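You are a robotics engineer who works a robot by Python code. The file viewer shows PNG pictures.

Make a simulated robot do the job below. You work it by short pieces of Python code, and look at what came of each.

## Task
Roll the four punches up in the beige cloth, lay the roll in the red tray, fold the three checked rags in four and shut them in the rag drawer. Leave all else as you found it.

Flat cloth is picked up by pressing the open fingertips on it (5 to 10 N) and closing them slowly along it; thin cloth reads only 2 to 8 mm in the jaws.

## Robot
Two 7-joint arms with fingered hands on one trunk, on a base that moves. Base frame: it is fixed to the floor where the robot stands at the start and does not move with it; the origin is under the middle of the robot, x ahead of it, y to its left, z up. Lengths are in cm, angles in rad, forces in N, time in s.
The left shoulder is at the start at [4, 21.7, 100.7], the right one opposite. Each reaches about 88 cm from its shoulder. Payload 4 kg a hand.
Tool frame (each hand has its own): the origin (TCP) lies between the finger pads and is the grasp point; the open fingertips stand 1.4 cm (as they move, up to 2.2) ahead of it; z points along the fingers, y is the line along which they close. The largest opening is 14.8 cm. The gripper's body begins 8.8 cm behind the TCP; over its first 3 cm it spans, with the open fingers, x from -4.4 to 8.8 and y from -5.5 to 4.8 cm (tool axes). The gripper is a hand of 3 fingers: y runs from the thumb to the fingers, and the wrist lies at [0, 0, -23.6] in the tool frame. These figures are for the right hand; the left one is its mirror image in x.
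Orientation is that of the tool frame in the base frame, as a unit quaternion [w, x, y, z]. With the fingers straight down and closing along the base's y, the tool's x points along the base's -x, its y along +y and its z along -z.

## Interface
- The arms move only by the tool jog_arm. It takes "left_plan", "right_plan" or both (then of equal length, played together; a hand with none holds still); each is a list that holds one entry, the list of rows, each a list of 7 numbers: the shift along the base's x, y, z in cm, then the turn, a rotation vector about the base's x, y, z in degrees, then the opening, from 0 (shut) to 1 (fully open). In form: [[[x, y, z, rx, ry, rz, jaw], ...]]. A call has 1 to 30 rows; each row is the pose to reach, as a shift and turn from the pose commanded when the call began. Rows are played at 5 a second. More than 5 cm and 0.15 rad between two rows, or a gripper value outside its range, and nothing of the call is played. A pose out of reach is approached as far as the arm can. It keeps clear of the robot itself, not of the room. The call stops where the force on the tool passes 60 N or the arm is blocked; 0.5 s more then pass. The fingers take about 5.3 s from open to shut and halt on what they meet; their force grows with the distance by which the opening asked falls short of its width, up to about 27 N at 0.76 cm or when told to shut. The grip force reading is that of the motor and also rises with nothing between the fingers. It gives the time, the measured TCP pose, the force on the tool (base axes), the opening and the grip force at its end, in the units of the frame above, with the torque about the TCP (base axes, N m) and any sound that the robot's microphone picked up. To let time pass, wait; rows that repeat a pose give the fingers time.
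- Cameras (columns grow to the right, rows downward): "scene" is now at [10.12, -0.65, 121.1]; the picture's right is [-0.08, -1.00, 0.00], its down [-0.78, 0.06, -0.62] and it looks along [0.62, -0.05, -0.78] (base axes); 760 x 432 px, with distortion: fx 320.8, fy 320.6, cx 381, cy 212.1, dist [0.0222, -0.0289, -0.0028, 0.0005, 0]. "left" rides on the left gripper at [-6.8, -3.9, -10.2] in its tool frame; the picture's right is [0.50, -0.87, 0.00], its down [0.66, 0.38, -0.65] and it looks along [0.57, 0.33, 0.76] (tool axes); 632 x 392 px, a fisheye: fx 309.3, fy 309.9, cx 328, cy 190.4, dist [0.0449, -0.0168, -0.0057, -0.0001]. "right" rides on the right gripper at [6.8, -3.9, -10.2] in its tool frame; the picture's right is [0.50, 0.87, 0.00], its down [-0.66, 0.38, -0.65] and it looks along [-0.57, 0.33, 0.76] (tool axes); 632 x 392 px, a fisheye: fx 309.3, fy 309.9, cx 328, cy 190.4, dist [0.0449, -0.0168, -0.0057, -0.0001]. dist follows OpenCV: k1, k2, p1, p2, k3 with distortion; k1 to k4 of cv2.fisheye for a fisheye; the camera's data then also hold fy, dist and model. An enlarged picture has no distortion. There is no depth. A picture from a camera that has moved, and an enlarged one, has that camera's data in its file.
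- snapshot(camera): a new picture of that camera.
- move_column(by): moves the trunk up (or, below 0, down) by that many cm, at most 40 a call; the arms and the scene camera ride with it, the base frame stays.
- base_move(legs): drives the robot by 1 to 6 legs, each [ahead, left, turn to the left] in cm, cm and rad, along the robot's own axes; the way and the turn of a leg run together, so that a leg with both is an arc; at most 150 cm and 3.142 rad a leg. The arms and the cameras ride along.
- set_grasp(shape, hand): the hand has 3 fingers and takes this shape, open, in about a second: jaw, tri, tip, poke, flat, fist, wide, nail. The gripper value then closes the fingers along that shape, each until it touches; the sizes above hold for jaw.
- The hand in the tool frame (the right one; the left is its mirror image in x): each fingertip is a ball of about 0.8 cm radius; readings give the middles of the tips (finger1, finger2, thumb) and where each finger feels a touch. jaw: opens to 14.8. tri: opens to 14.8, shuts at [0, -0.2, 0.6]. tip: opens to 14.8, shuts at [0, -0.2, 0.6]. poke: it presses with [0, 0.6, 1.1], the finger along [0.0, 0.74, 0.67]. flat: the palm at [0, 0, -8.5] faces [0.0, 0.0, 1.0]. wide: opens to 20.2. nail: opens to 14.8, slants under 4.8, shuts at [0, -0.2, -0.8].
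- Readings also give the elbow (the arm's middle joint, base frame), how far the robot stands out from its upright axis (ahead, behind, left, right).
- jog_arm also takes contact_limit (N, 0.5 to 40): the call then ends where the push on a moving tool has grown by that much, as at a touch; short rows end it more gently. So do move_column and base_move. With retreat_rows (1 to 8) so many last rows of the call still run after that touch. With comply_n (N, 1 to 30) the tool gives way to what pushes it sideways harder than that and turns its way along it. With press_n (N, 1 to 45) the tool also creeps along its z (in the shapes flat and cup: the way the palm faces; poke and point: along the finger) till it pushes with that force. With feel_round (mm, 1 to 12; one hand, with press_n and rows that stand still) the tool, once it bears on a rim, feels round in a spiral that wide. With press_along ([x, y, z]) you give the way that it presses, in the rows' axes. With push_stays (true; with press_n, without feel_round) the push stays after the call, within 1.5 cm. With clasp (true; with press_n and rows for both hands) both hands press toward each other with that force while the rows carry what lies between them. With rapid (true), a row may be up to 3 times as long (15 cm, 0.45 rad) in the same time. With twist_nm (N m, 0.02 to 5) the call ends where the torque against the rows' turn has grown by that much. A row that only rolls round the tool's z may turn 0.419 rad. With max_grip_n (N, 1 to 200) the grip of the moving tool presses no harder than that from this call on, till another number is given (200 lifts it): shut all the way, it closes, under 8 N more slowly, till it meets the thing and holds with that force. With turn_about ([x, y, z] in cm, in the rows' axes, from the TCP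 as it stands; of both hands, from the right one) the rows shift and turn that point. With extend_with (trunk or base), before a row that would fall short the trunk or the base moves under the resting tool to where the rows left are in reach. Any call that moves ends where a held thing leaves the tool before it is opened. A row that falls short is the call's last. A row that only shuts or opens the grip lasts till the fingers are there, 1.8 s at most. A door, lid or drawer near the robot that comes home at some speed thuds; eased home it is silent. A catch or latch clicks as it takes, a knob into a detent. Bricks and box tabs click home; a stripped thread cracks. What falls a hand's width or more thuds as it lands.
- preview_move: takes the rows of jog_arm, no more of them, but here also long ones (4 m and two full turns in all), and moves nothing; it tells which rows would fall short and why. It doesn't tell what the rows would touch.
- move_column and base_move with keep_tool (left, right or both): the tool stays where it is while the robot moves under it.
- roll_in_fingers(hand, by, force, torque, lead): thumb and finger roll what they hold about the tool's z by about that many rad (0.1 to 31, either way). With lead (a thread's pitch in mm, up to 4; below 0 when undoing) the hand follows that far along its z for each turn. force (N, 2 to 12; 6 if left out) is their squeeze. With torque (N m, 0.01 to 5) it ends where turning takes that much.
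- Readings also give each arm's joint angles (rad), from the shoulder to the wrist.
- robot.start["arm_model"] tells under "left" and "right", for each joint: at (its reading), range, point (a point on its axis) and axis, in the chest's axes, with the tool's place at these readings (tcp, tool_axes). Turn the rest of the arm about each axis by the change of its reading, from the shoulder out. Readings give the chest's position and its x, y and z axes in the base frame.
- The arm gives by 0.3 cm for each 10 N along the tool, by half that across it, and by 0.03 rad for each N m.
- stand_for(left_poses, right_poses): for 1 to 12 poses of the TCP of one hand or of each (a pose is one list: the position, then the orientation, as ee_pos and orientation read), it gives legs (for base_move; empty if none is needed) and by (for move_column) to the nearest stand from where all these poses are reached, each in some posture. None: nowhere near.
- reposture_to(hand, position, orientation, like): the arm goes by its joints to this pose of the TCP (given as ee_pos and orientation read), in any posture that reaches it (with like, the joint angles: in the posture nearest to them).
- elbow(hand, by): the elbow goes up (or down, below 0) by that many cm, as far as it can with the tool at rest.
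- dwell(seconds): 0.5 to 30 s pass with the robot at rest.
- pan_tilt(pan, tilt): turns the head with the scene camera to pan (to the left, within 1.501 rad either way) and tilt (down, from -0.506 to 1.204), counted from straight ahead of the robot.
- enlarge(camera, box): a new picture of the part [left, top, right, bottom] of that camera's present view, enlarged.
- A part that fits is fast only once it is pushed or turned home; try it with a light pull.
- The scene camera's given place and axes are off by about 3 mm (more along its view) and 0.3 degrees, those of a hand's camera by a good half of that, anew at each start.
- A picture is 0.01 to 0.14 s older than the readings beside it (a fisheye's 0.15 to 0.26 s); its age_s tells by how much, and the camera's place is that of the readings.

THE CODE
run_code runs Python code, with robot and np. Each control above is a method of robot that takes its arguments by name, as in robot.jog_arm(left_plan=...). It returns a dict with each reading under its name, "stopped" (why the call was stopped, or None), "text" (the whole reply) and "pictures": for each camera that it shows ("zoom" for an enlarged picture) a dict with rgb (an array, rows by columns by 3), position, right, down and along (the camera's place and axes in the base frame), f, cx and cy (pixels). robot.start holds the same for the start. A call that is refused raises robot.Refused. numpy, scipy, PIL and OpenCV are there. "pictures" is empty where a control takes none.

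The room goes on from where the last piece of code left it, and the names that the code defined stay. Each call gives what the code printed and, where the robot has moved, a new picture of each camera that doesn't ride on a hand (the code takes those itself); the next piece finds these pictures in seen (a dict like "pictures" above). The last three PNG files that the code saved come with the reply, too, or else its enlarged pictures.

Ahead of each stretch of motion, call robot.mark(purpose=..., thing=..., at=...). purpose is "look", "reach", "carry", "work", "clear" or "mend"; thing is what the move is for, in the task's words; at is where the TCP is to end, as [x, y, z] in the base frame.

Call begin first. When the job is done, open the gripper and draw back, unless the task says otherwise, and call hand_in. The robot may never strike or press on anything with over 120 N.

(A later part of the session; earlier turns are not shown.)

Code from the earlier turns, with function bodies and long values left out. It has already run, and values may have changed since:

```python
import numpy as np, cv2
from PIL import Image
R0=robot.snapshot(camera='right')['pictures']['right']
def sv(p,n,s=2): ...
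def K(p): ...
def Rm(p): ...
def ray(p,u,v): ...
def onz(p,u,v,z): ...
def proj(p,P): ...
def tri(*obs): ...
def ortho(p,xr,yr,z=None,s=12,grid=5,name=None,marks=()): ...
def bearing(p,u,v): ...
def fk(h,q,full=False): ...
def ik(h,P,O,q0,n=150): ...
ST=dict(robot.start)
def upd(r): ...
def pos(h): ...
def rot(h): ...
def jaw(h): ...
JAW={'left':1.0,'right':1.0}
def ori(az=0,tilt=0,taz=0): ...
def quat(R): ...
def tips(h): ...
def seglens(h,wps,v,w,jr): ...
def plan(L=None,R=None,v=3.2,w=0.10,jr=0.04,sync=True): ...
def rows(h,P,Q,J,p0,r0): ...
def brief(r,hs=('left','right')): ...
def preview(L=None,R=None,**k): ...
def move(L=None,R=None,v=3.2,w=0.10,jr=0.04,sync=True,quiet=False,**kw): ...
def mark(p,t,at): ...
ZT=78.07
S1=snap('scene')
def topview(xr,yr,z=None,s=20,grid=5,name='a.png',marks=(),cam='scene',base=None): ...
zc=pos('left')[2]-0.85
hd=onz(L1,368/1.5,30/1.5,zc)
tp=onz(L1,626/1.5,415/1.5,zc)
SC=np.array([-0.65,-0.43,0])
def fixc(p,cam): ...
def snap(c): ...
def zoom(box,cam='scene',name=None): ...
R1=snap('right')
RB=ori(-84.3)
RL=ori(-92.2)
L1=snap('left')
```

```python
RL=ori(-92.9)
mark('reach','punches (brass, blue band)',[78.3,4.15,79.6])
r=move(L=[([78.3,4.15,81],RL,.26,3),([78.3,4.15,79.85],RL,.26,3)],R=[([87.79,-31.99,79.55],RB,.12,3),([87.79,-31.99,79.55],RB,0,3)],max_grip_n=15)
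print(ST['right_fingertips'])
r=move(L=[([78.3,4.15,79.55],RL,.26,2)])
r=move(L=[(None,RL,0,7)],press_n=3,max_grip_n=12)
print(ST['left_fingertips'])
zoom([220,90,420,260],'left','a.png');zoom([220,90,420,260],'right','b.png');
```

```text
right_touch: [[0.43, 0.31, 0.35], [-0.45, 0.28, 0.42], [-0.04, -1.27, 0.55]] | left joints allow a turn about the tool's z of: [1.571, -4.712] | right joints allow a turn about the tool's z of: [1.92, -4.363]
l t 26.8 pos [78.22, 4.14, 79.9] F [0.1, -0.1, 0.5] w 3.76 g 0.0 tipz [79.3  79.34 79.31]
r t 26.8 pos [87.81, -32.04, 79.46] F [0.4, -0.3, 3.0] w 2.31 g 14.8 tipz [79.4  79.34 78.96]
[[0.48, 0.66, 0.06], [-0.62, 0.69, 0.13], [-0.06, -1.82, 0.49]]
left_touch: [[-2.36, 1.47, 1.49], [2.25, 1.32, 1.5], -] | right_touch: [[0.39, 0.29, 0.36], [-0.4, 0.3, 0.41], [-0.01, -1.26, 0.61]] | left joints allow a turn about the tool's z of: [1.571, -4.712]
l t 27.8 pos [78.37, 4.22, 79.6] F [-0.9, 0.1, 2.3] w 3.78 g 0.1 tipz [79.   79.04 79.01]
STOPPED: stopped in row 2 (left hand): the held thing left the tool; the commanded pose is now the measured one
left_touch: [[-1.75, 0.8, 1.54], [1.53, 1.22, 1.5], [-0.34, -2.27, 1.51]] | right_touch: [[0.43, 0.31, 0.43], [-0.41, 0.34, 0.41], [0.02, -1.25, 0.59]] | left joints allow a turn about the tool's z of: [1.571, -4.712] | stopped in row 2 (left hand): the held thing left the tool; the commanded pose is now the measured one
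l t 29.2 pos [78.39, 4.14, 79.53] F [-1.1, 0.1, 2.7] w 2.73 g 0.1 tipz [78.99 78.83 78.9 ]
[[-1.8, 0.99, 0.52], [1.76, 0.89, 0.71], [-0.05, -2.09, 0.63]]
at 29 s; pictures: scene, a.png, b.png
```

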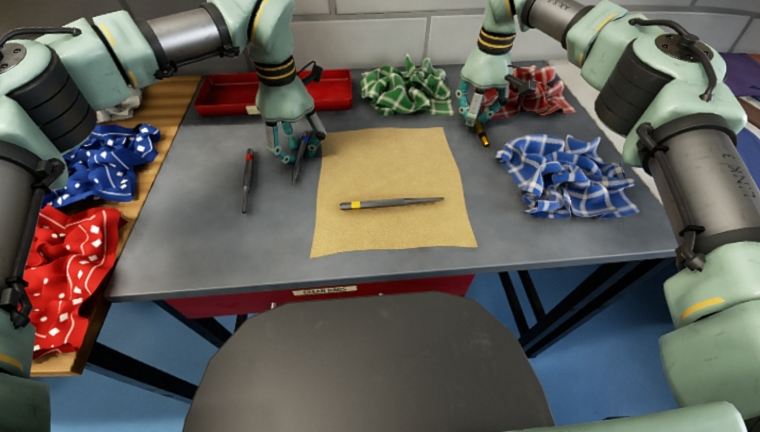

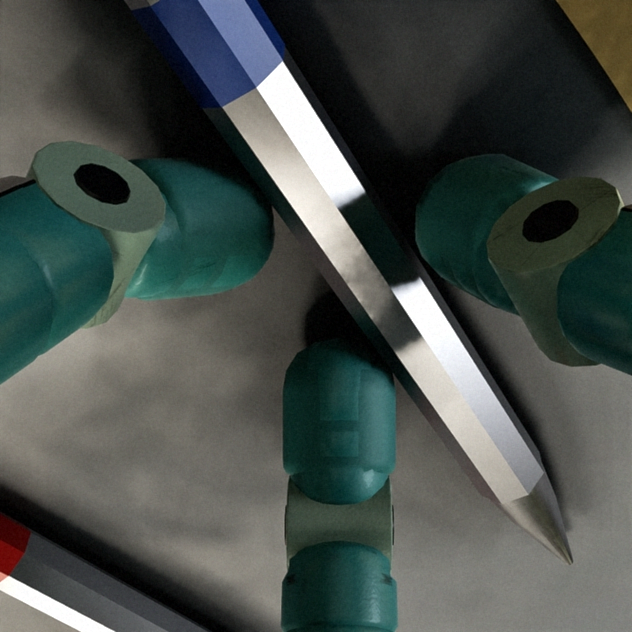

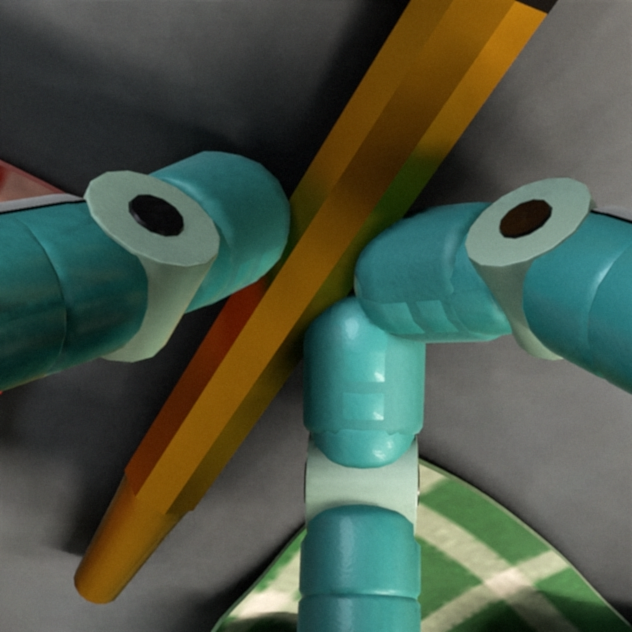

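```python
JAW['left']=0.18
mark('reach','punch (blue band)',[78.35,4.15,79.5])
r=move(L=[([78.35,4.14,79.5],RL,0,4)],max_grip_n=13)
print(ST['left_fingertips'])
mark('carry','punches (brass, blue band)',[86,-31.5,84])
r=move(L=[([78.35,4.14,81],RL,0,3),([78,4.14,83],RL,0,2)],R=[([87.8,-32,81],RB,0,3),([86.5,-31.5,84.5],RB,0,2)])
L1=snap('left');R1=snap('right');sv(L1,'a.png',1.5);sv(R1,'b.png',1.5)
topview((54,72),(-30,2),z=ZT+.75,s=36,grid=1,name='c.png');
```

```text
left_touch: [[-0.4, 0.29, 0.57], [0.32, 0.27, 0.62], [-0.08, -1.12, 0.52]] | right_touch: [[0.39, 0.29, 0.44], [-0.41, 0.3, 0.42], [0.0, -1.35, 0.61]] | left joints allow a turn about the tool's z of: [1.571, -4.712]
l t 30.3 pos [78.36, 4.18, 79.52] F [0.2, 0.6, 1.5] w 2.02 g 12.9 tipz [79.35 79.33 79.12]
[[-0.55, 0.68, 0.17], [0.57, 0.67, 0.19], [0.02, -1.51, 0.4]]
left_touch: [[-0.43, 0.42, 0.67], [0.39, 0.45, 0.62], [0.03, -1.06, 0.6]] | right_touch: [[0.45, 0.4, 0.64], [-0.41, 0.39, 0.65], [0.0, -1.17, 0.72]] | left joints allow a turn about the tool's z of: [1.571, -4.712] | right joints allow a turn about the tool's z of: [1.92, -4.363]
l t 31.9 pos [77.99, 4.17, 82.88] F [-0.4, 0.0, -1.9] w 1.98 g 13.4 tipz [82.71 82.69 82.48]
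r t 31.9 pos [86.52, -31.51, 84.42] F [0.4, 0.6, -2.2] w 1.89 g 15.0 tipz [84.2  84.25 83.9 ]
at 32 s; pictures: scene, a.png, b.png, c.png
```

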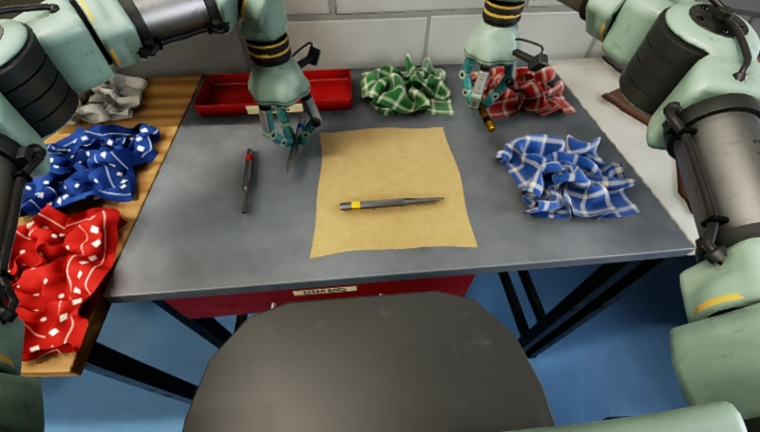

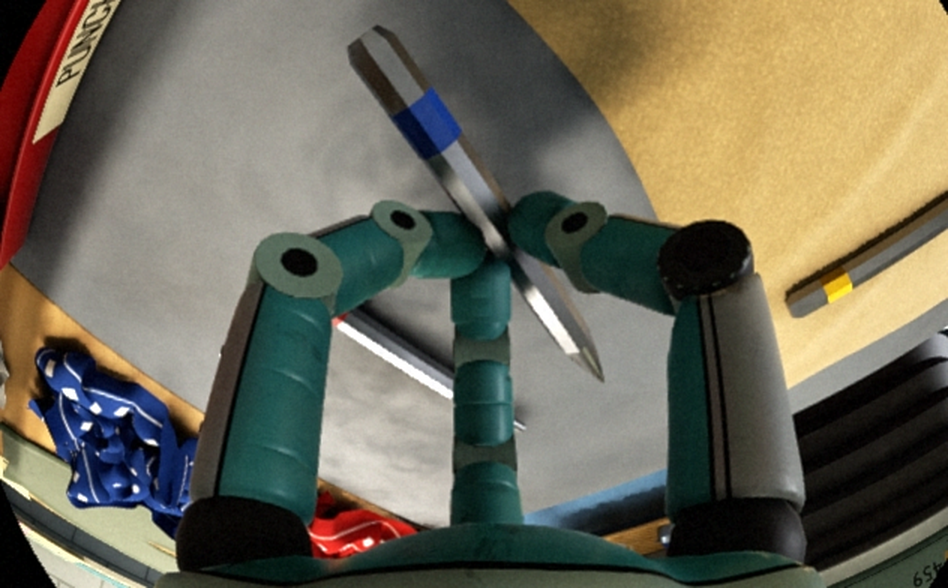

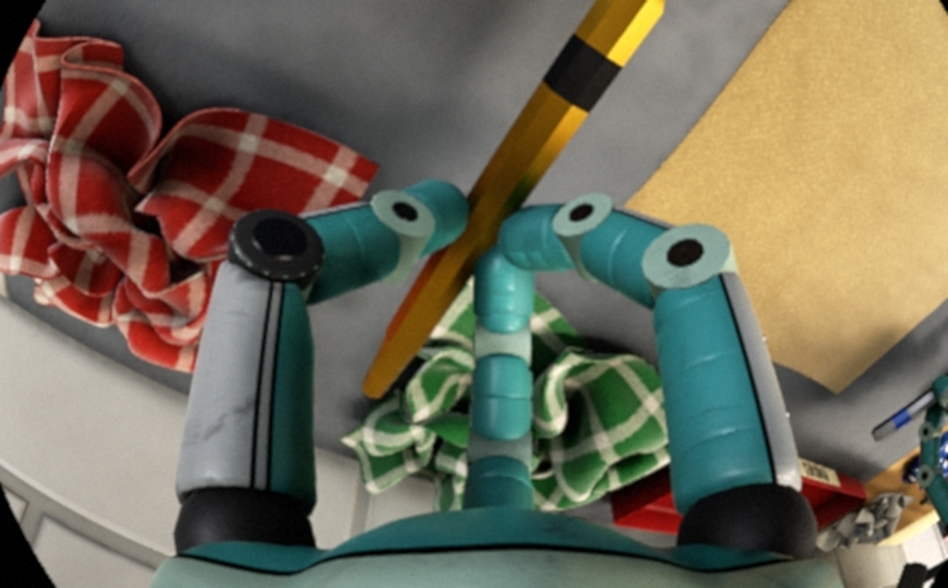

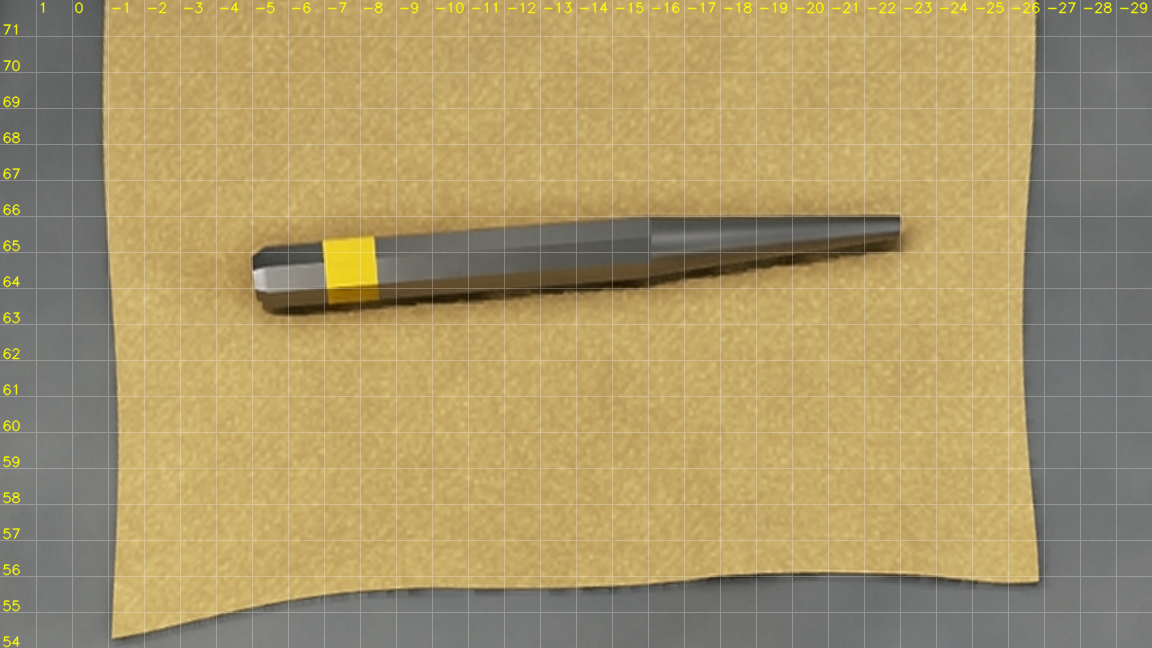

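```python
def tcp_for(pt,R,off): return np.array(pt)-R.apply(off)
Rp=ori(4,-20,4)
P=tcp_for([66.5,-14.0,79.72],Rp,[0.55,-0.4,0.8]);print(P)
mark('carry','punch (brass)',P)
wp=[([78,-24,86],ori(-50),0),([68,-15.5,84],ori(2,-15,4),0),(P+[0,0,.8],Rp,0)]
preview(R=wp)
r=move(R=wp,v=2.6)
r=move(R=[(P,Rp,0,3)],contact_limit=3)
R1=snap('right');sv(R1,'a.png',1.5);zoom([220,90,420,260],'right','b.png');zoom([320,150,460,240],'scene','c.png');
```

```text
[ 66.35962211 -13.45847313  80.60856215]
17 rows: every row is in reach
right fingertips at the last pose, as now bent (base frame): [[65.7, -14.1, 81.5], [65.6, -12.9, 81.5], [67.8, -13.3, 80.4]]
left_touch: [[-0.39, 0.34, 0.71], [0.35, 0.4, 0.56], [0.0, -1.04, 0.5]] | right_touch: [[0.37, 0.43, 0.68], [-0.37, 0.32, 0.59], [-0.1, -1.21, 0.69]] | right joints allow a turn about the tool's z of: [2.967, -3.316]
r t 36.6 pos [66.37, -13.4, 81.49] F [1.2, 2.2, -2.8] w 1.87 g 14.7 tipz [81.52 81.57 80.41]
left_touch: [[-0.32, 0.44, 0.61], [0.39, 0.4, 0.59], [0.06, -1.02, 0.5]] | right_touch: [[0.37, 0.4, 0.72], [-0.4, 0.35, 0.51], [0.01, -1.23, 0.69]] | right joints allow a turn about the tool's z of: [2.967, -3.491]
r t 37.6 pos [66.34, -13.46, 80.63] F [1.3, 2.0, -2.7] w 1.87 g 14.3 tipz [80.66 80.71 79.55]
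at 38 s; pictures: scene, a.png, b.png, c.png
```

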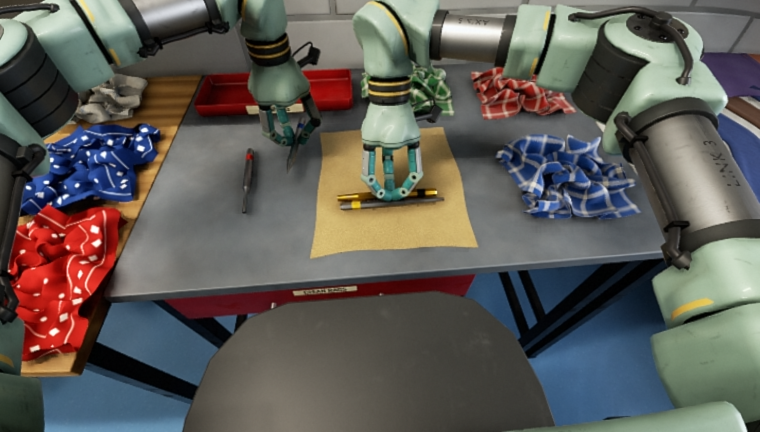

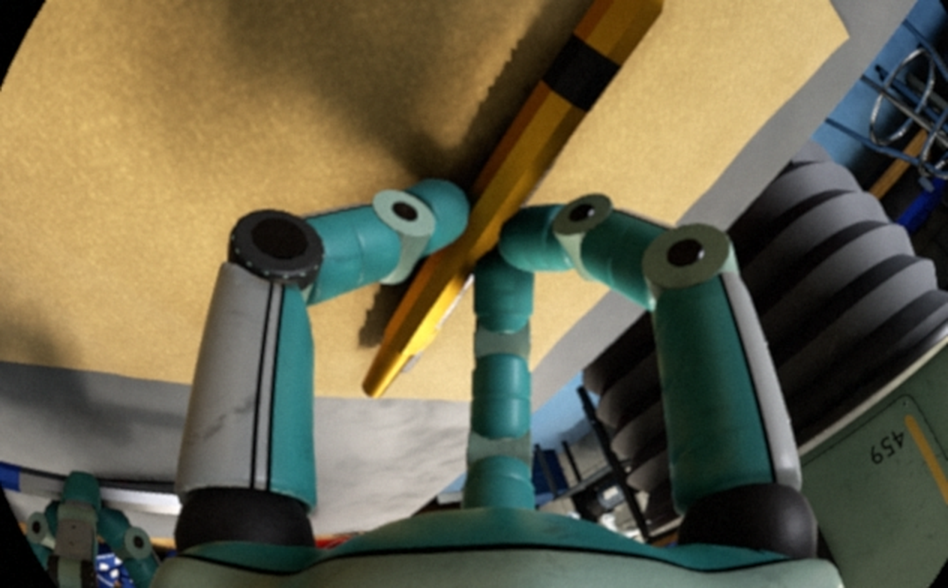

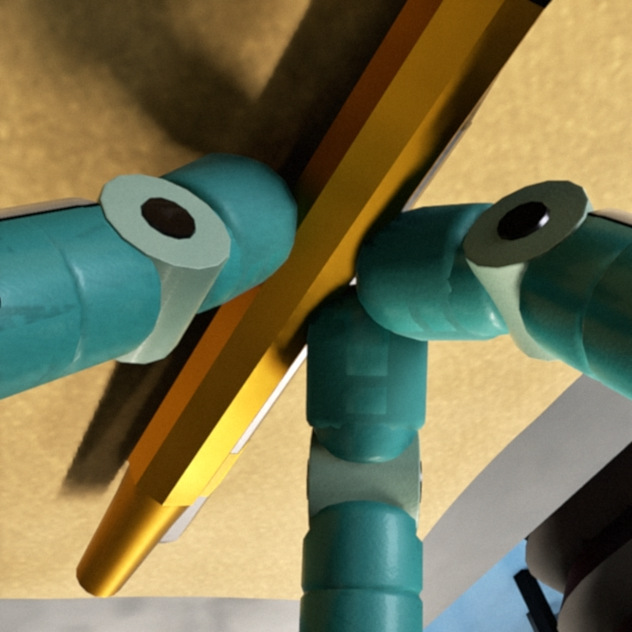

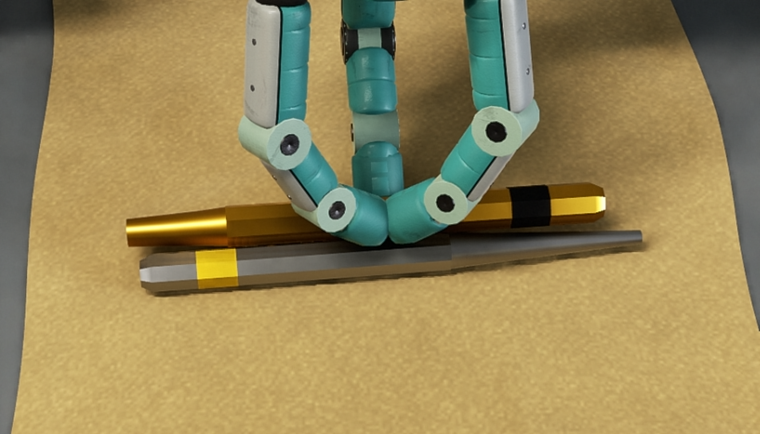

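```python
mark('carry','punch (brass)',[66.35,-14.1,80.45])
r=move(R=[([66.35,-14.1,80.45],Rp,0,2)],quiet=True)
JAW['right']=0.11
mark('clear','punch (brass)',[66,-30,88])
r=move(R=[(None,Rp,0.2,3),([66.6,-14.3,83],Rp,0.22,3),([66,-30,88],ori(4,0),0.25)])
topview((54,72),(-30,2),z=ZT+.75,s=36,grid=1,name='c.png');
zc=pos('left')[2]-0.75
hd=onz(L1,365/1.5,33/1.5,zc);tp=onz(L1,603/1.5,380/1.5,zc)
print(rot('left').inv().apply([hd-pos('left'),tp-pos('left')]).round(2))
```

```text
left_touch: [[-0.49, 0.42, 0.58], [0.38, 0.38, 0.61], [0.01, -0.98, 0.62]] | right joints allow a turn about the tool's z of: [2.967, -3.491]
r t 42.4 pos [65.95, -30.0, 88.04] F [0.3, 0.4, 0.0] w 3.61 g 0.1 tipz [87.51 87.44 87.42]
[[-6.58 -0.41  0.74]
 [ 7.98 -0.41  0.77]]
at 42 s; pictures: scene, c.png
```

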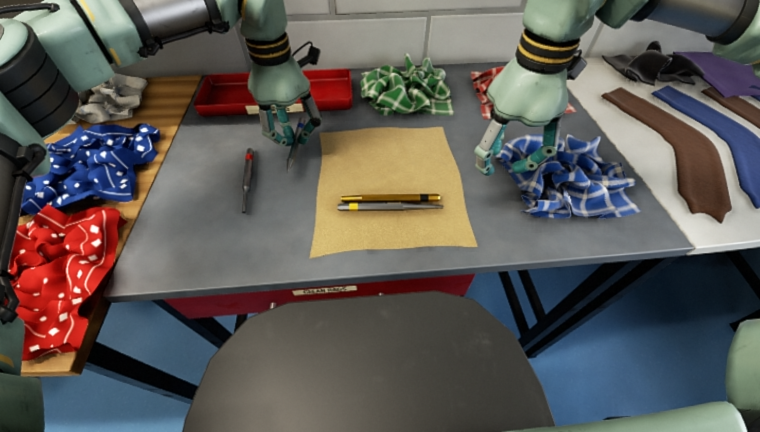

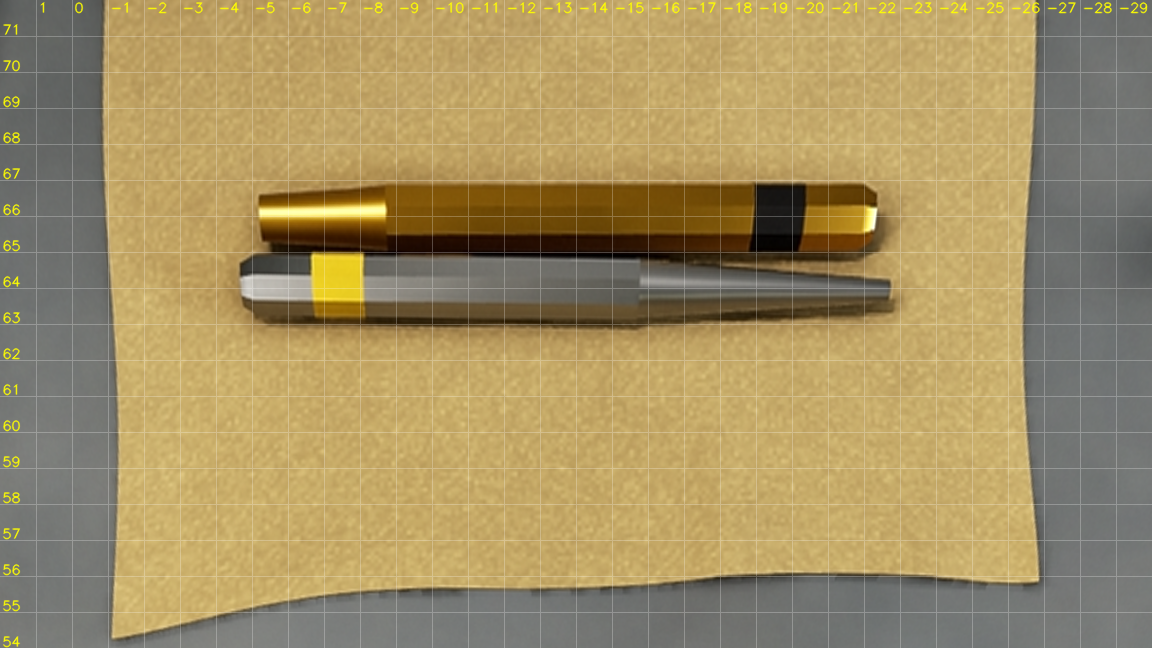

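```python
Rp=ori(1,-25,1)
P=tcp_for([67.5,-13.9,79.68],Rp,[0.7,-0.4,0.75]);print(P)
mark('carry','punch (blue band)',P)
wp=[([74,-3,84.5],ori(-50),0),([68.5,-12,83.5],ori(0,-18,1),0),(P,Rp,0,4)]
preview(L=wp)
r=move(L=wp,v=2.6)
JAW['left']=0.11
mark('clear','punch (blue band)',[68,-13,83.5])
r=move(L=[(None,Rp,0.18,3),(P+[0.5,0,3],Rp,0.22,3)])
topview((54,72),(-30,2),z=ZT+.75,s=36,grid=1,name='c.png');
topview((60,84),(6,20),z=ZT+.6,s=36,grid=1,name='b.png');
```

```text
[ 67.44223084 -13.20090173  80.52877814]
21 rows: every row is in reach
left fingertips at the last pose, as now bent (base frame): [[66.7, -12.6, 80.6], [66.7, -13.8, 80.6], [68.6, -13.2, 79.5]]
left_touch: [[-0.39, 0.46, 0.68], [0.42, 0.36, 0.63], [0.03, -1.05, 0.57]] | left joints allow a turn about the tool's z of: [3.142, -3.142]
l t 47.2 pos [67.46, -13.23, 80.53] F [-0.1, 0.9, 1.1] w 1.98 g 13.3 tipz [80.67 80.64 79.53]
left joints allow a turn about the tool's z of: [3.142, -3.142]
l t 49.1 pos [67.98, -13.23, 83.52] F [-0.8, 0.8, 1.2] w 3.3 g 0.1 tipz [83.48 83.59 81.92]
at 49 s; pictures: scene, c.png, b.png
```

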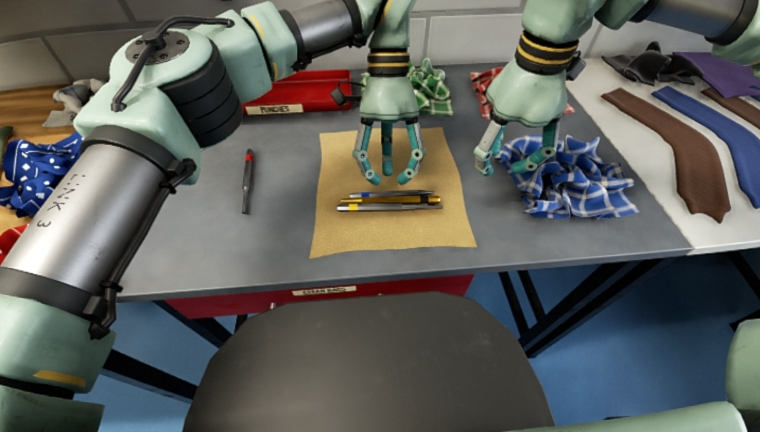

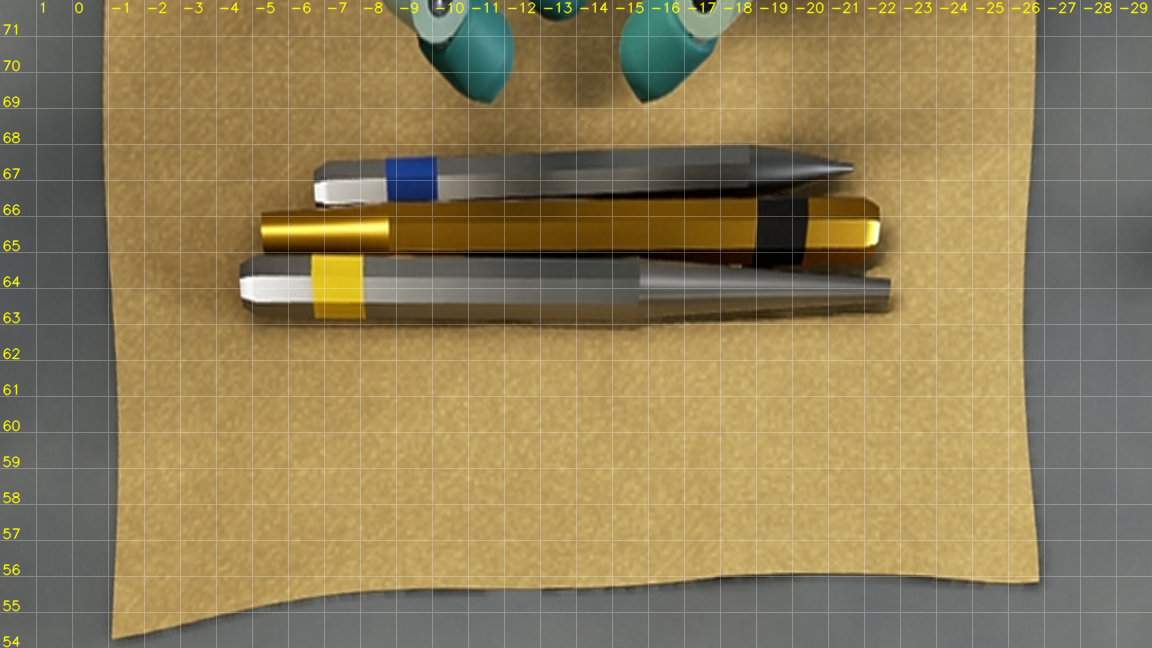

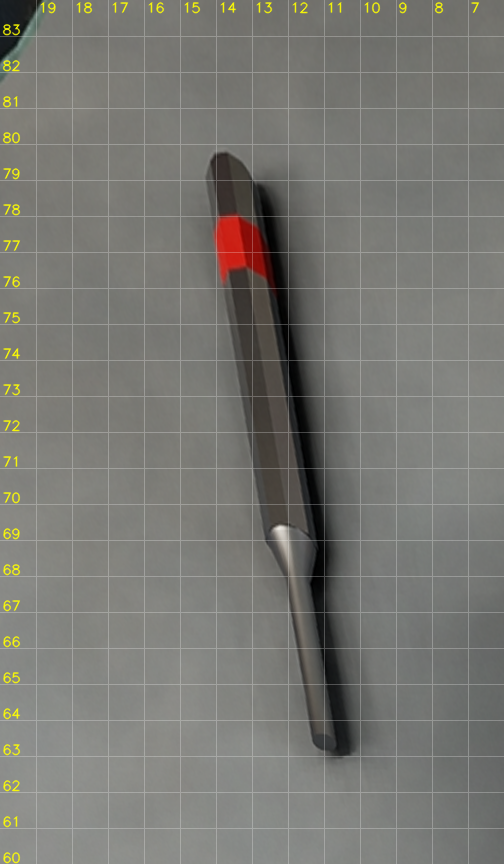

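```python
RL=ori(99.3)
mark('reach','punch (red band)',[73.3,12.25,79.55])
wp=[([70,0,85.5],ori(50),.25),([73.3,12.25,82.3],RL,.26)]
r=move(L=wp,v=2.8)
L1=snap('left');ortho(L1,(60,84),(6,20),z=ZT+.6,s=36,grid=1,name='b.png',marks=tips('left'));
```

```text
left joints allow a turn about the tool's z of: [5.061, -1.396]
l t 53.5 pos [73.2, 12.35, 82.33] F [-1.0, -0.5, -0.3] w 3.81 g 0.2 tipz [81.81 81.71 81.81]
at 54 s; pictures: scene, b.png
```

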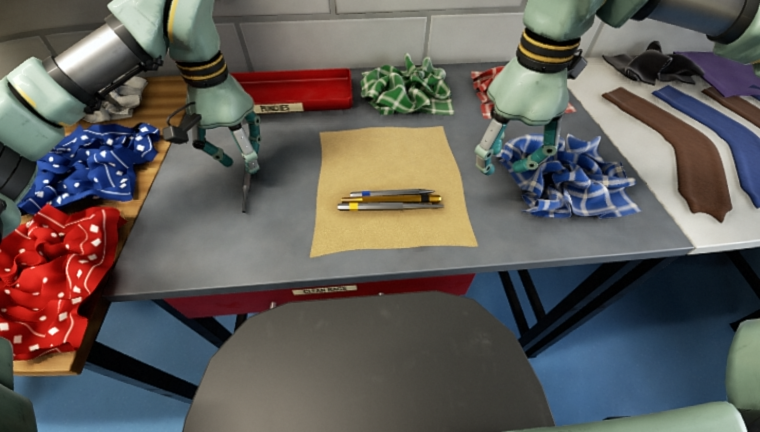

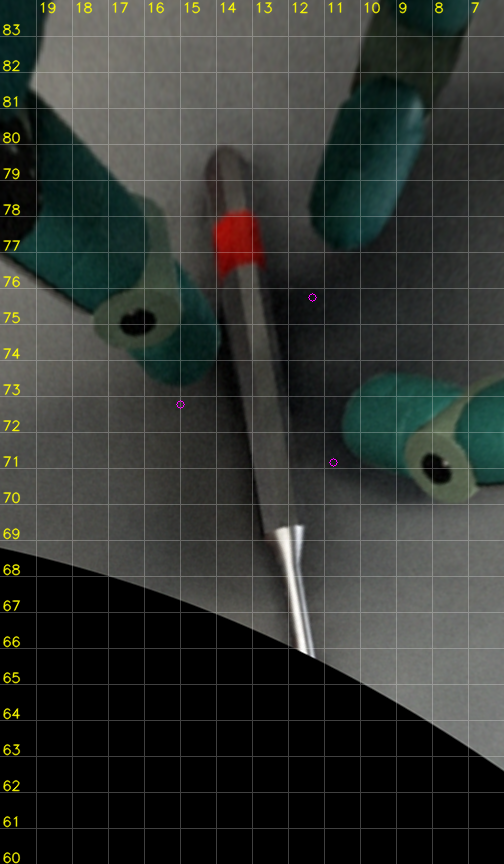

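```python
G=np.array([73.55,12.45,0])
mark('reach','punch (red band)',G+[0,0,79.52])
r=move(L=[(G+[0,0,80.3],RL,.26,2),(G+[0,0,79.52],RL,.26,3)],quiet=True)
r=move(L=[(None,RL,0,5)],max_grip_n=12)
mark('carry','punch (red band)',G+[-1,-2,83.5])
r=move(L=[(G+[0,0,81],RL,0,3),(G+[-1,-2,83.5],RL,0,2)])
L1=snap('left');sv(L1,'a.png',1.5)
```

```text
left_touch: [[-1.09, 0.02, 0.56], [1.13, 0.05, 0.55], [0.04, -1.08, 0.72]] | left joints allow a turn about the tool's z of: [5.061, -1.396]
l t 56.5 pos [73.56, 12.45, 79.58] F [-0.5, 1.4, 1.4] w 2.27 g 5.1 tipz [79.26 79.32 79.19]
STOPPED: stopped in row 5 (left hand): the held thing left the tool; the commanded pose is now the measured one
left joints allow a turn about the tool's z of: [5.061, -1.396] | stopped in row 5 (left hand): the held thing left the tool; the commanded pose is now the measured one
l t 57.9 pos [72.86, 11.09, 82.73] F [0.0, 0.3, -1.0] w 1.03 g 0.0 tipz [82.18 82.14 82.1 ]
at 58 s; pictures: scene, a.png
```

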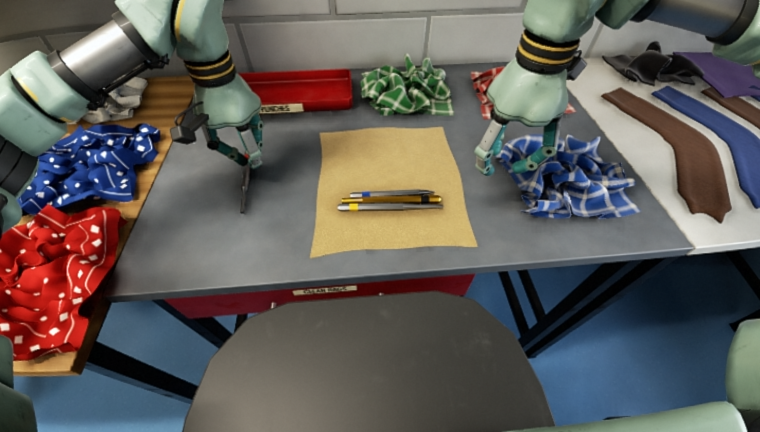

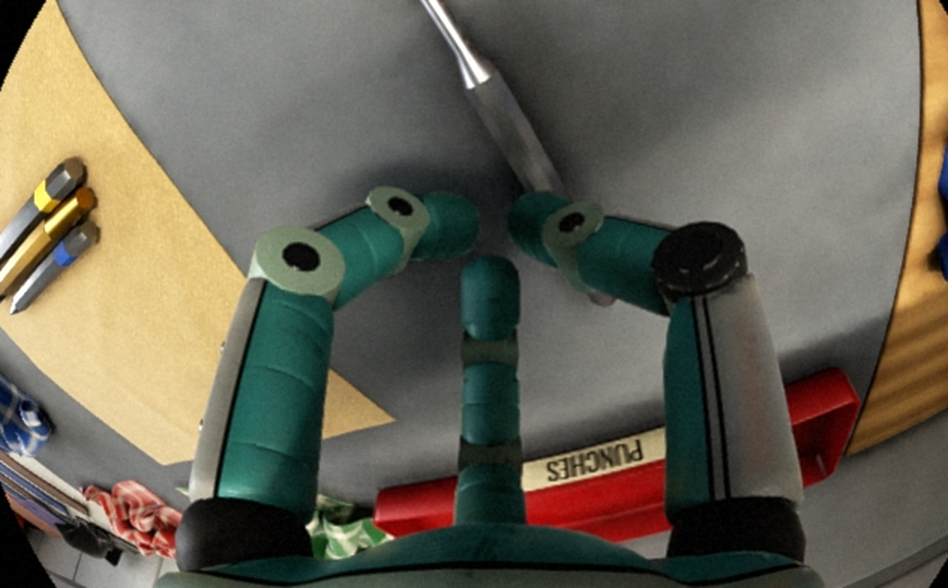

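```python
mark('mend','punch (red band)',pos('left'))
r=upd(robot.set_grasp(shape='nail',hand='left'));brief(r,['left']);print(ST['left_fingertips']);JAW['left']=1.0
L1=snap('left');sv(L1,'a.png',1.5);ortho(L1,(60,84),(6,20),z=ZT+.6,s=36,grid=1,name='b.png');
```

```text
l t 59.0 pos [72.87, 11.11, 82.73] F [0.0, 0.1, -0.9] w 13.53 g 0.0 tipz [81.98 81.87 82.02]
[[-6.79, 3.88, 0.74], [6.68, 3.88, 0.85], [0.01, -7.84, 0.73]]
at 59 s; pictures: scene, a.png, b.png
```

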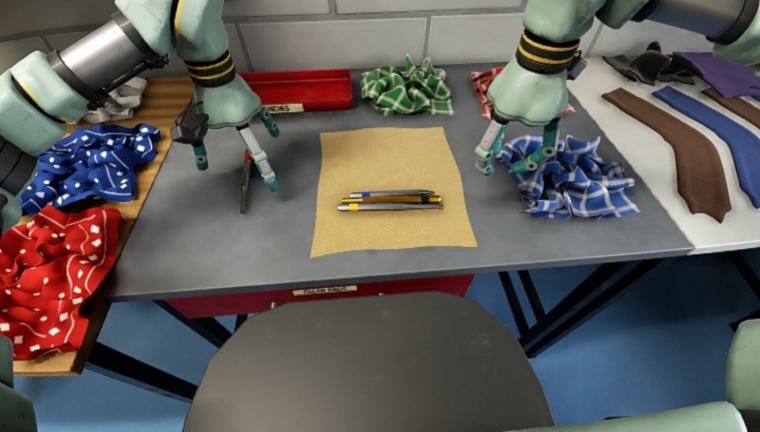

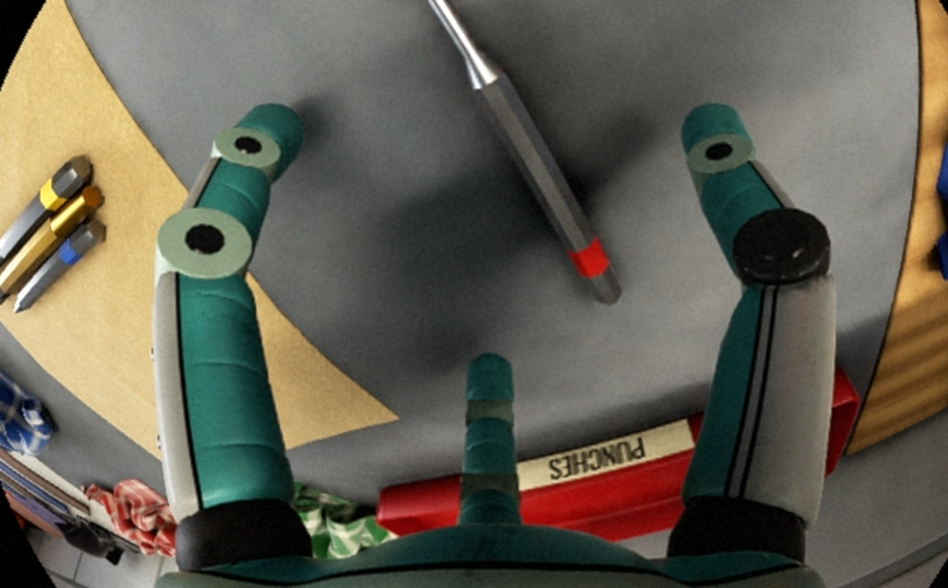

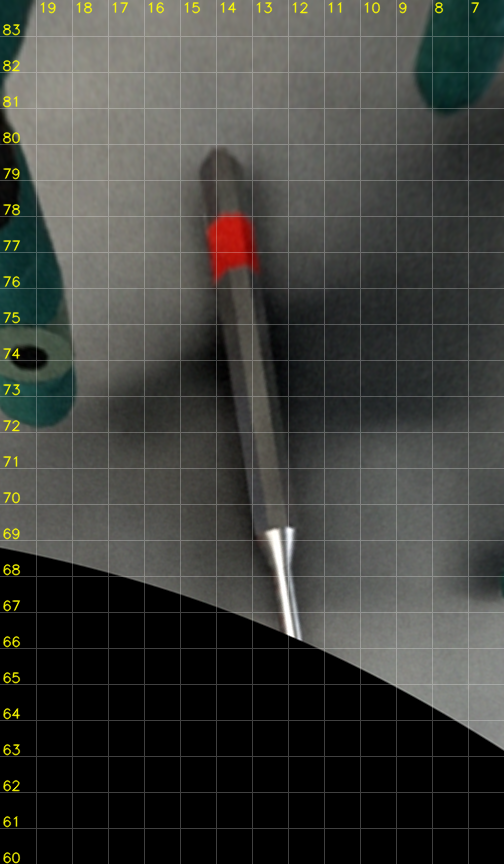

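```python
G=np.array([73.55,12.65,0])
mark('mend','punch (red band)',G+[0,0,81])
r=move(L=[(G+[0,0,81.3],RL,.22,20)]);print(ST['left_fingertips'])
L1=snap('left');sv(L1,'a.png',1.5);zoom([170,90,310,220],'scene','b.png');
```

```text
left joints allow a turn about the tool's z of: [5.061, -1.396]
l t 63.9 pos [73.53, 12.65, 81.25] F [-0.1, -0.1, -0.1] w 3.41 g 0.1 tipz [82.23 82.2  82.17]
[[-2.05, 1.09, -0.98], [2.03, 1.13, -0.95], [0.02, -2.19, -0.92]]
at 64 s; pictures: scene, a.png, b.png
```

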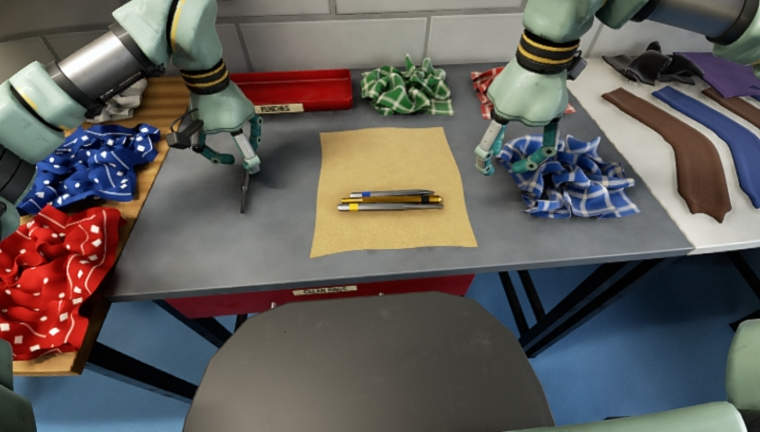

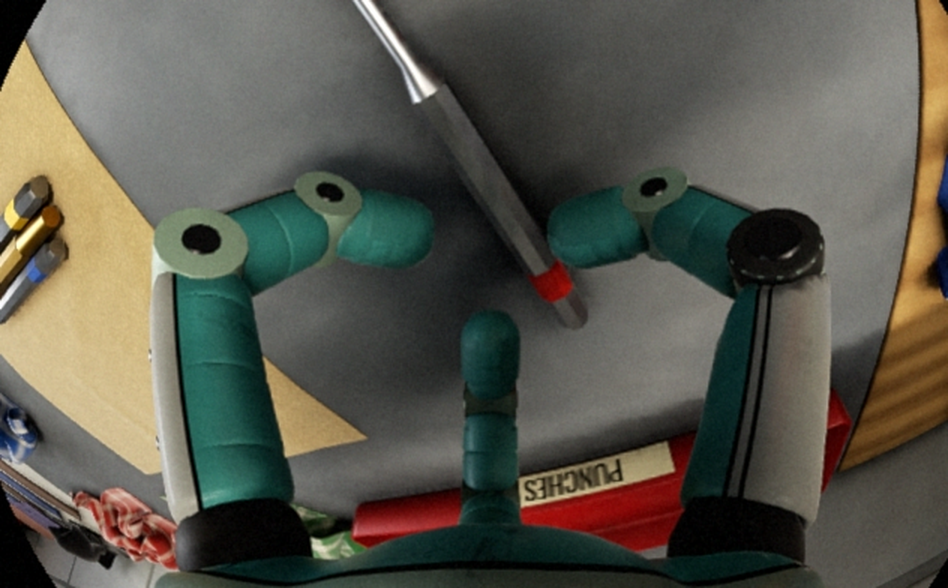

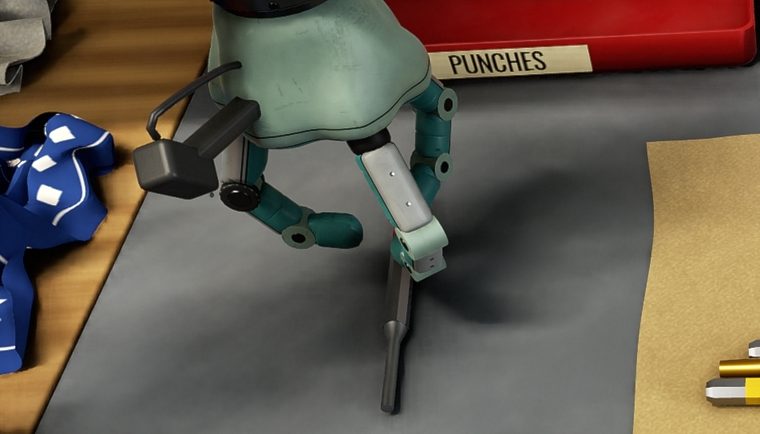

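```python
G=np.array([73.58,12.47,0])
mark('mend','punch (red band)',G+[0,0,78.3])
r=move(L=[(G+[0,0,79.6],RL,.25,3),(G+[0,0,77.7],RL,.25,6)],contact_limit=3);print(ST['left_fingertips'])
```

```text
STOPPED: stopped in row 9 (left hand): the force on the tool changed by as much as was asked; the commanded pose now lies on the row's line, as far along as the tool got
left_touch: [-, [1.76, 1.12, -0.02], -] | left joints allow a turn about the tool's z of: [5.061, -1.396] | stopped in row 9 (left hand): the force on the tool changed by as much as was asked; the commanded pose now lies on the row's line, as far along as the tool got
l t 66.6 pos [73.59, 12.45, 78.03] F [-0.3, 0.2, 0.9] w 3.7 g 0.0 tipz [78.81 78.83 78.78]
[[-2.3, 1.24, -0.78], [2.26, 1.32, -0.8], [-0.01, -2.61, -0.75]]
at 67 s; pictures: scene
```

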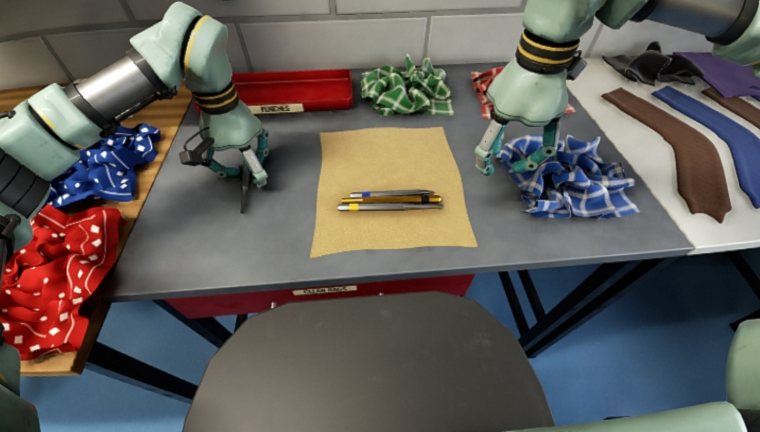

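```python
def hold(h,j,n=3,**kw):
    r=upd(robot.jog_arm(**{h+'_plan':[[[0,0,0,0,0,0,j]]*n]},**kw));JAW[h]=j;brief(r,[h]);return r
r=hold('left',0,3,press_n=3,max_grip_n=9);print(ST['left_fingertips'])
zoom([220,90,420,260],'left','a.png');
```

```text
left_touch: [[-0.3, 0.03, -0.77], [0.42, 0.22, -0.91], [0.02, -1.46, -0.68]] | left joints allow a turn about the tool's z of: [5.061, -1.396]
l t 69.2 pos [73.56, 12.49, 77.96] F [-1.2, 0.8, 2.7] w 1.12 g 9.0 tipz [78.88 78.95 78.9 ]
[[-0.51, 0.4, -0.92], [0.77, 0.46, -0.99], [-0.02, -1.92, -0.94]]
at 69 s; pictures: scene, a.png
```

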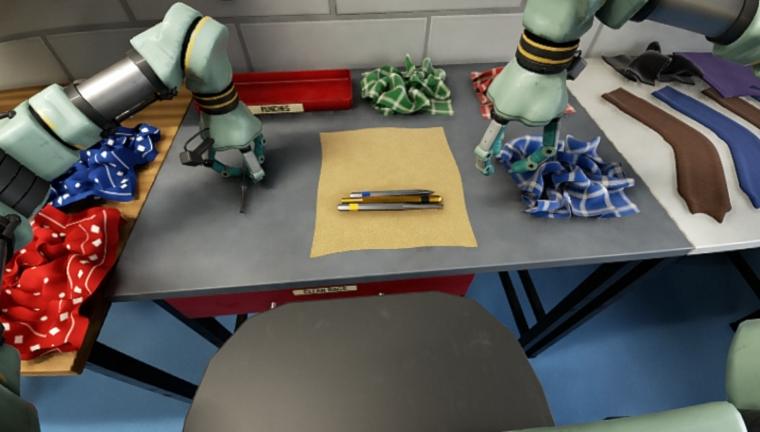

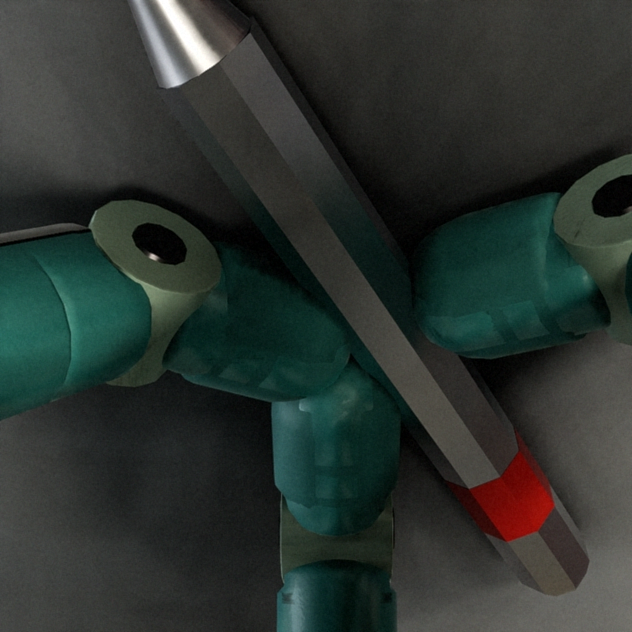

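```python
Rp=ori(0)
P=tcp_for([64.8,-13.0,80.45],Rp,[-1.95,-0.72,-0.7]);print(P)
mark('carry','punch (red band)',P)
r=move(L=[(G+[0,0,80.3],RL,0,3),(G+[-1,-2,83],ori(92),0,3)])
if not r['stopped']:
    r=move(L=[([68,-4,84],ori(45),0),(P+[0,0,1.2],Rp,0)],v=2.6)
L1=snap('left');sv(L1,'a.png',1.5);zoom([320,150,460,240],'scene','c.png');
```

```text
[ 64.08 -14.95  79.75]
left_touch: [[-0.33, 0.14, -0.87], -, [0.03, -1.37, -0.87]] | left joints allow a turn about the tool's z of: [4.887, -1.571]
l t 71.0 pos [72.66, 10.49, 82.85] F [-0.5, 0.3, -1.5] w 1.08 g 9.0 tipz [83.77 83.84 83.61]
left_touch: [[-0.28, 0.02, -0.95], -, [-0.06, -1.39, -0.92]] | left joints allow a turn about the tool's z of: [4.014, -2.618]
l t 74.8 pos [64.01, -15.09, 80.95] F [-0.2, 1.0, -0.9] w 1.08 g 9.3 tipz [81.87 81.94 81.69]
at 75 s; pictures: scene, a.png, c.png
```

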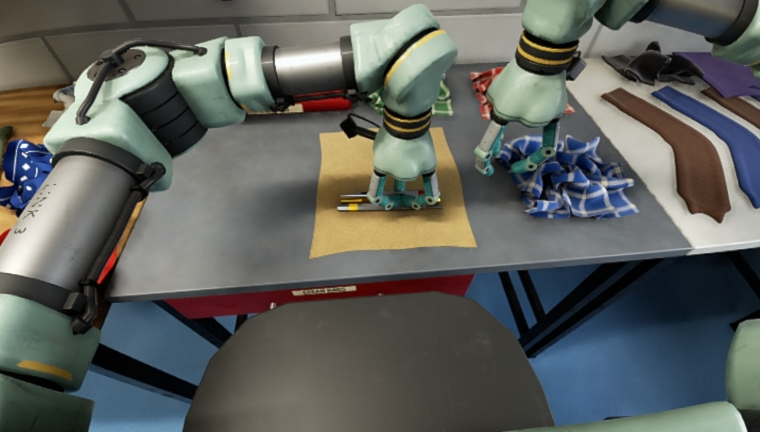

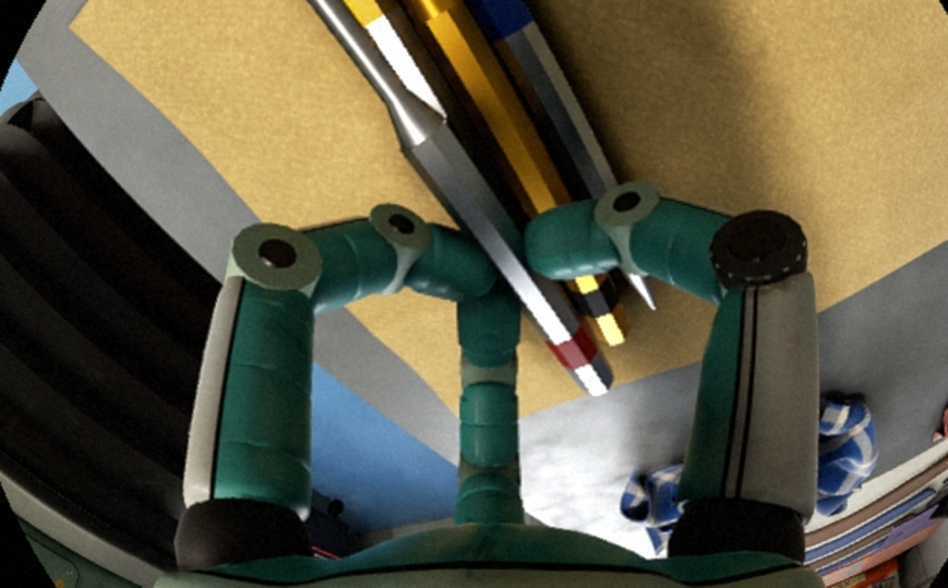

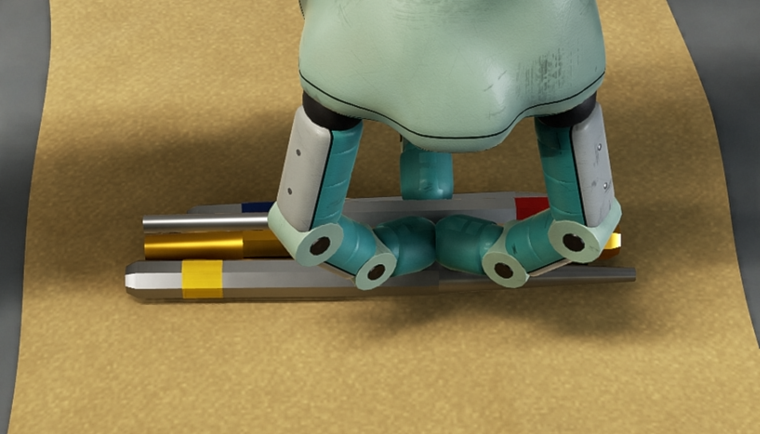

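```python
mark('carry','punch (red band)',[64.08,-14.8,79.55])
r=move(L=[([64.08,-14.8,79.5],Rp,0,5)],contact_limit=3)
p=pos('left');JAW['left']=0.06
mark('clear','punch (red band)',[62,-10,84])
r=move(L=[(p+[0,0,.15],Rp,.2,4),(p+[0,0,2.2],Rp,.24,3),([62.5,-10,84.5],Rp,.3,3)])
topview((54,72),(-30,2),z=ZT+.75,s=36,grid=1,name='c.png');sv(snap('left'),'a.png',1.5)
```

```text
left_touch: [[-0.3, 0.07, -0.94], -, [-0.05, -1.48, -0.87]] | left joints allow a turn about the tool's z of: [4.014, -2.443]
l t 76.3 pos [64.05, -14.74, 79.5] F [-0.6, 0.0, -1.0] w 1.08 g 9.3 tipz [80.42 80.49 80.27]
left joints allow a turn about the tool's z of: [3.84, -2.618]
l t 79.2 pos [62.53, -10.0, 84.53] F [0.2, -0.4, -0.2] w 4.69 g 0.0 tipz [85.38 85.32 85.36]
at 79 s; pictures: scene, c.png, a.png
```

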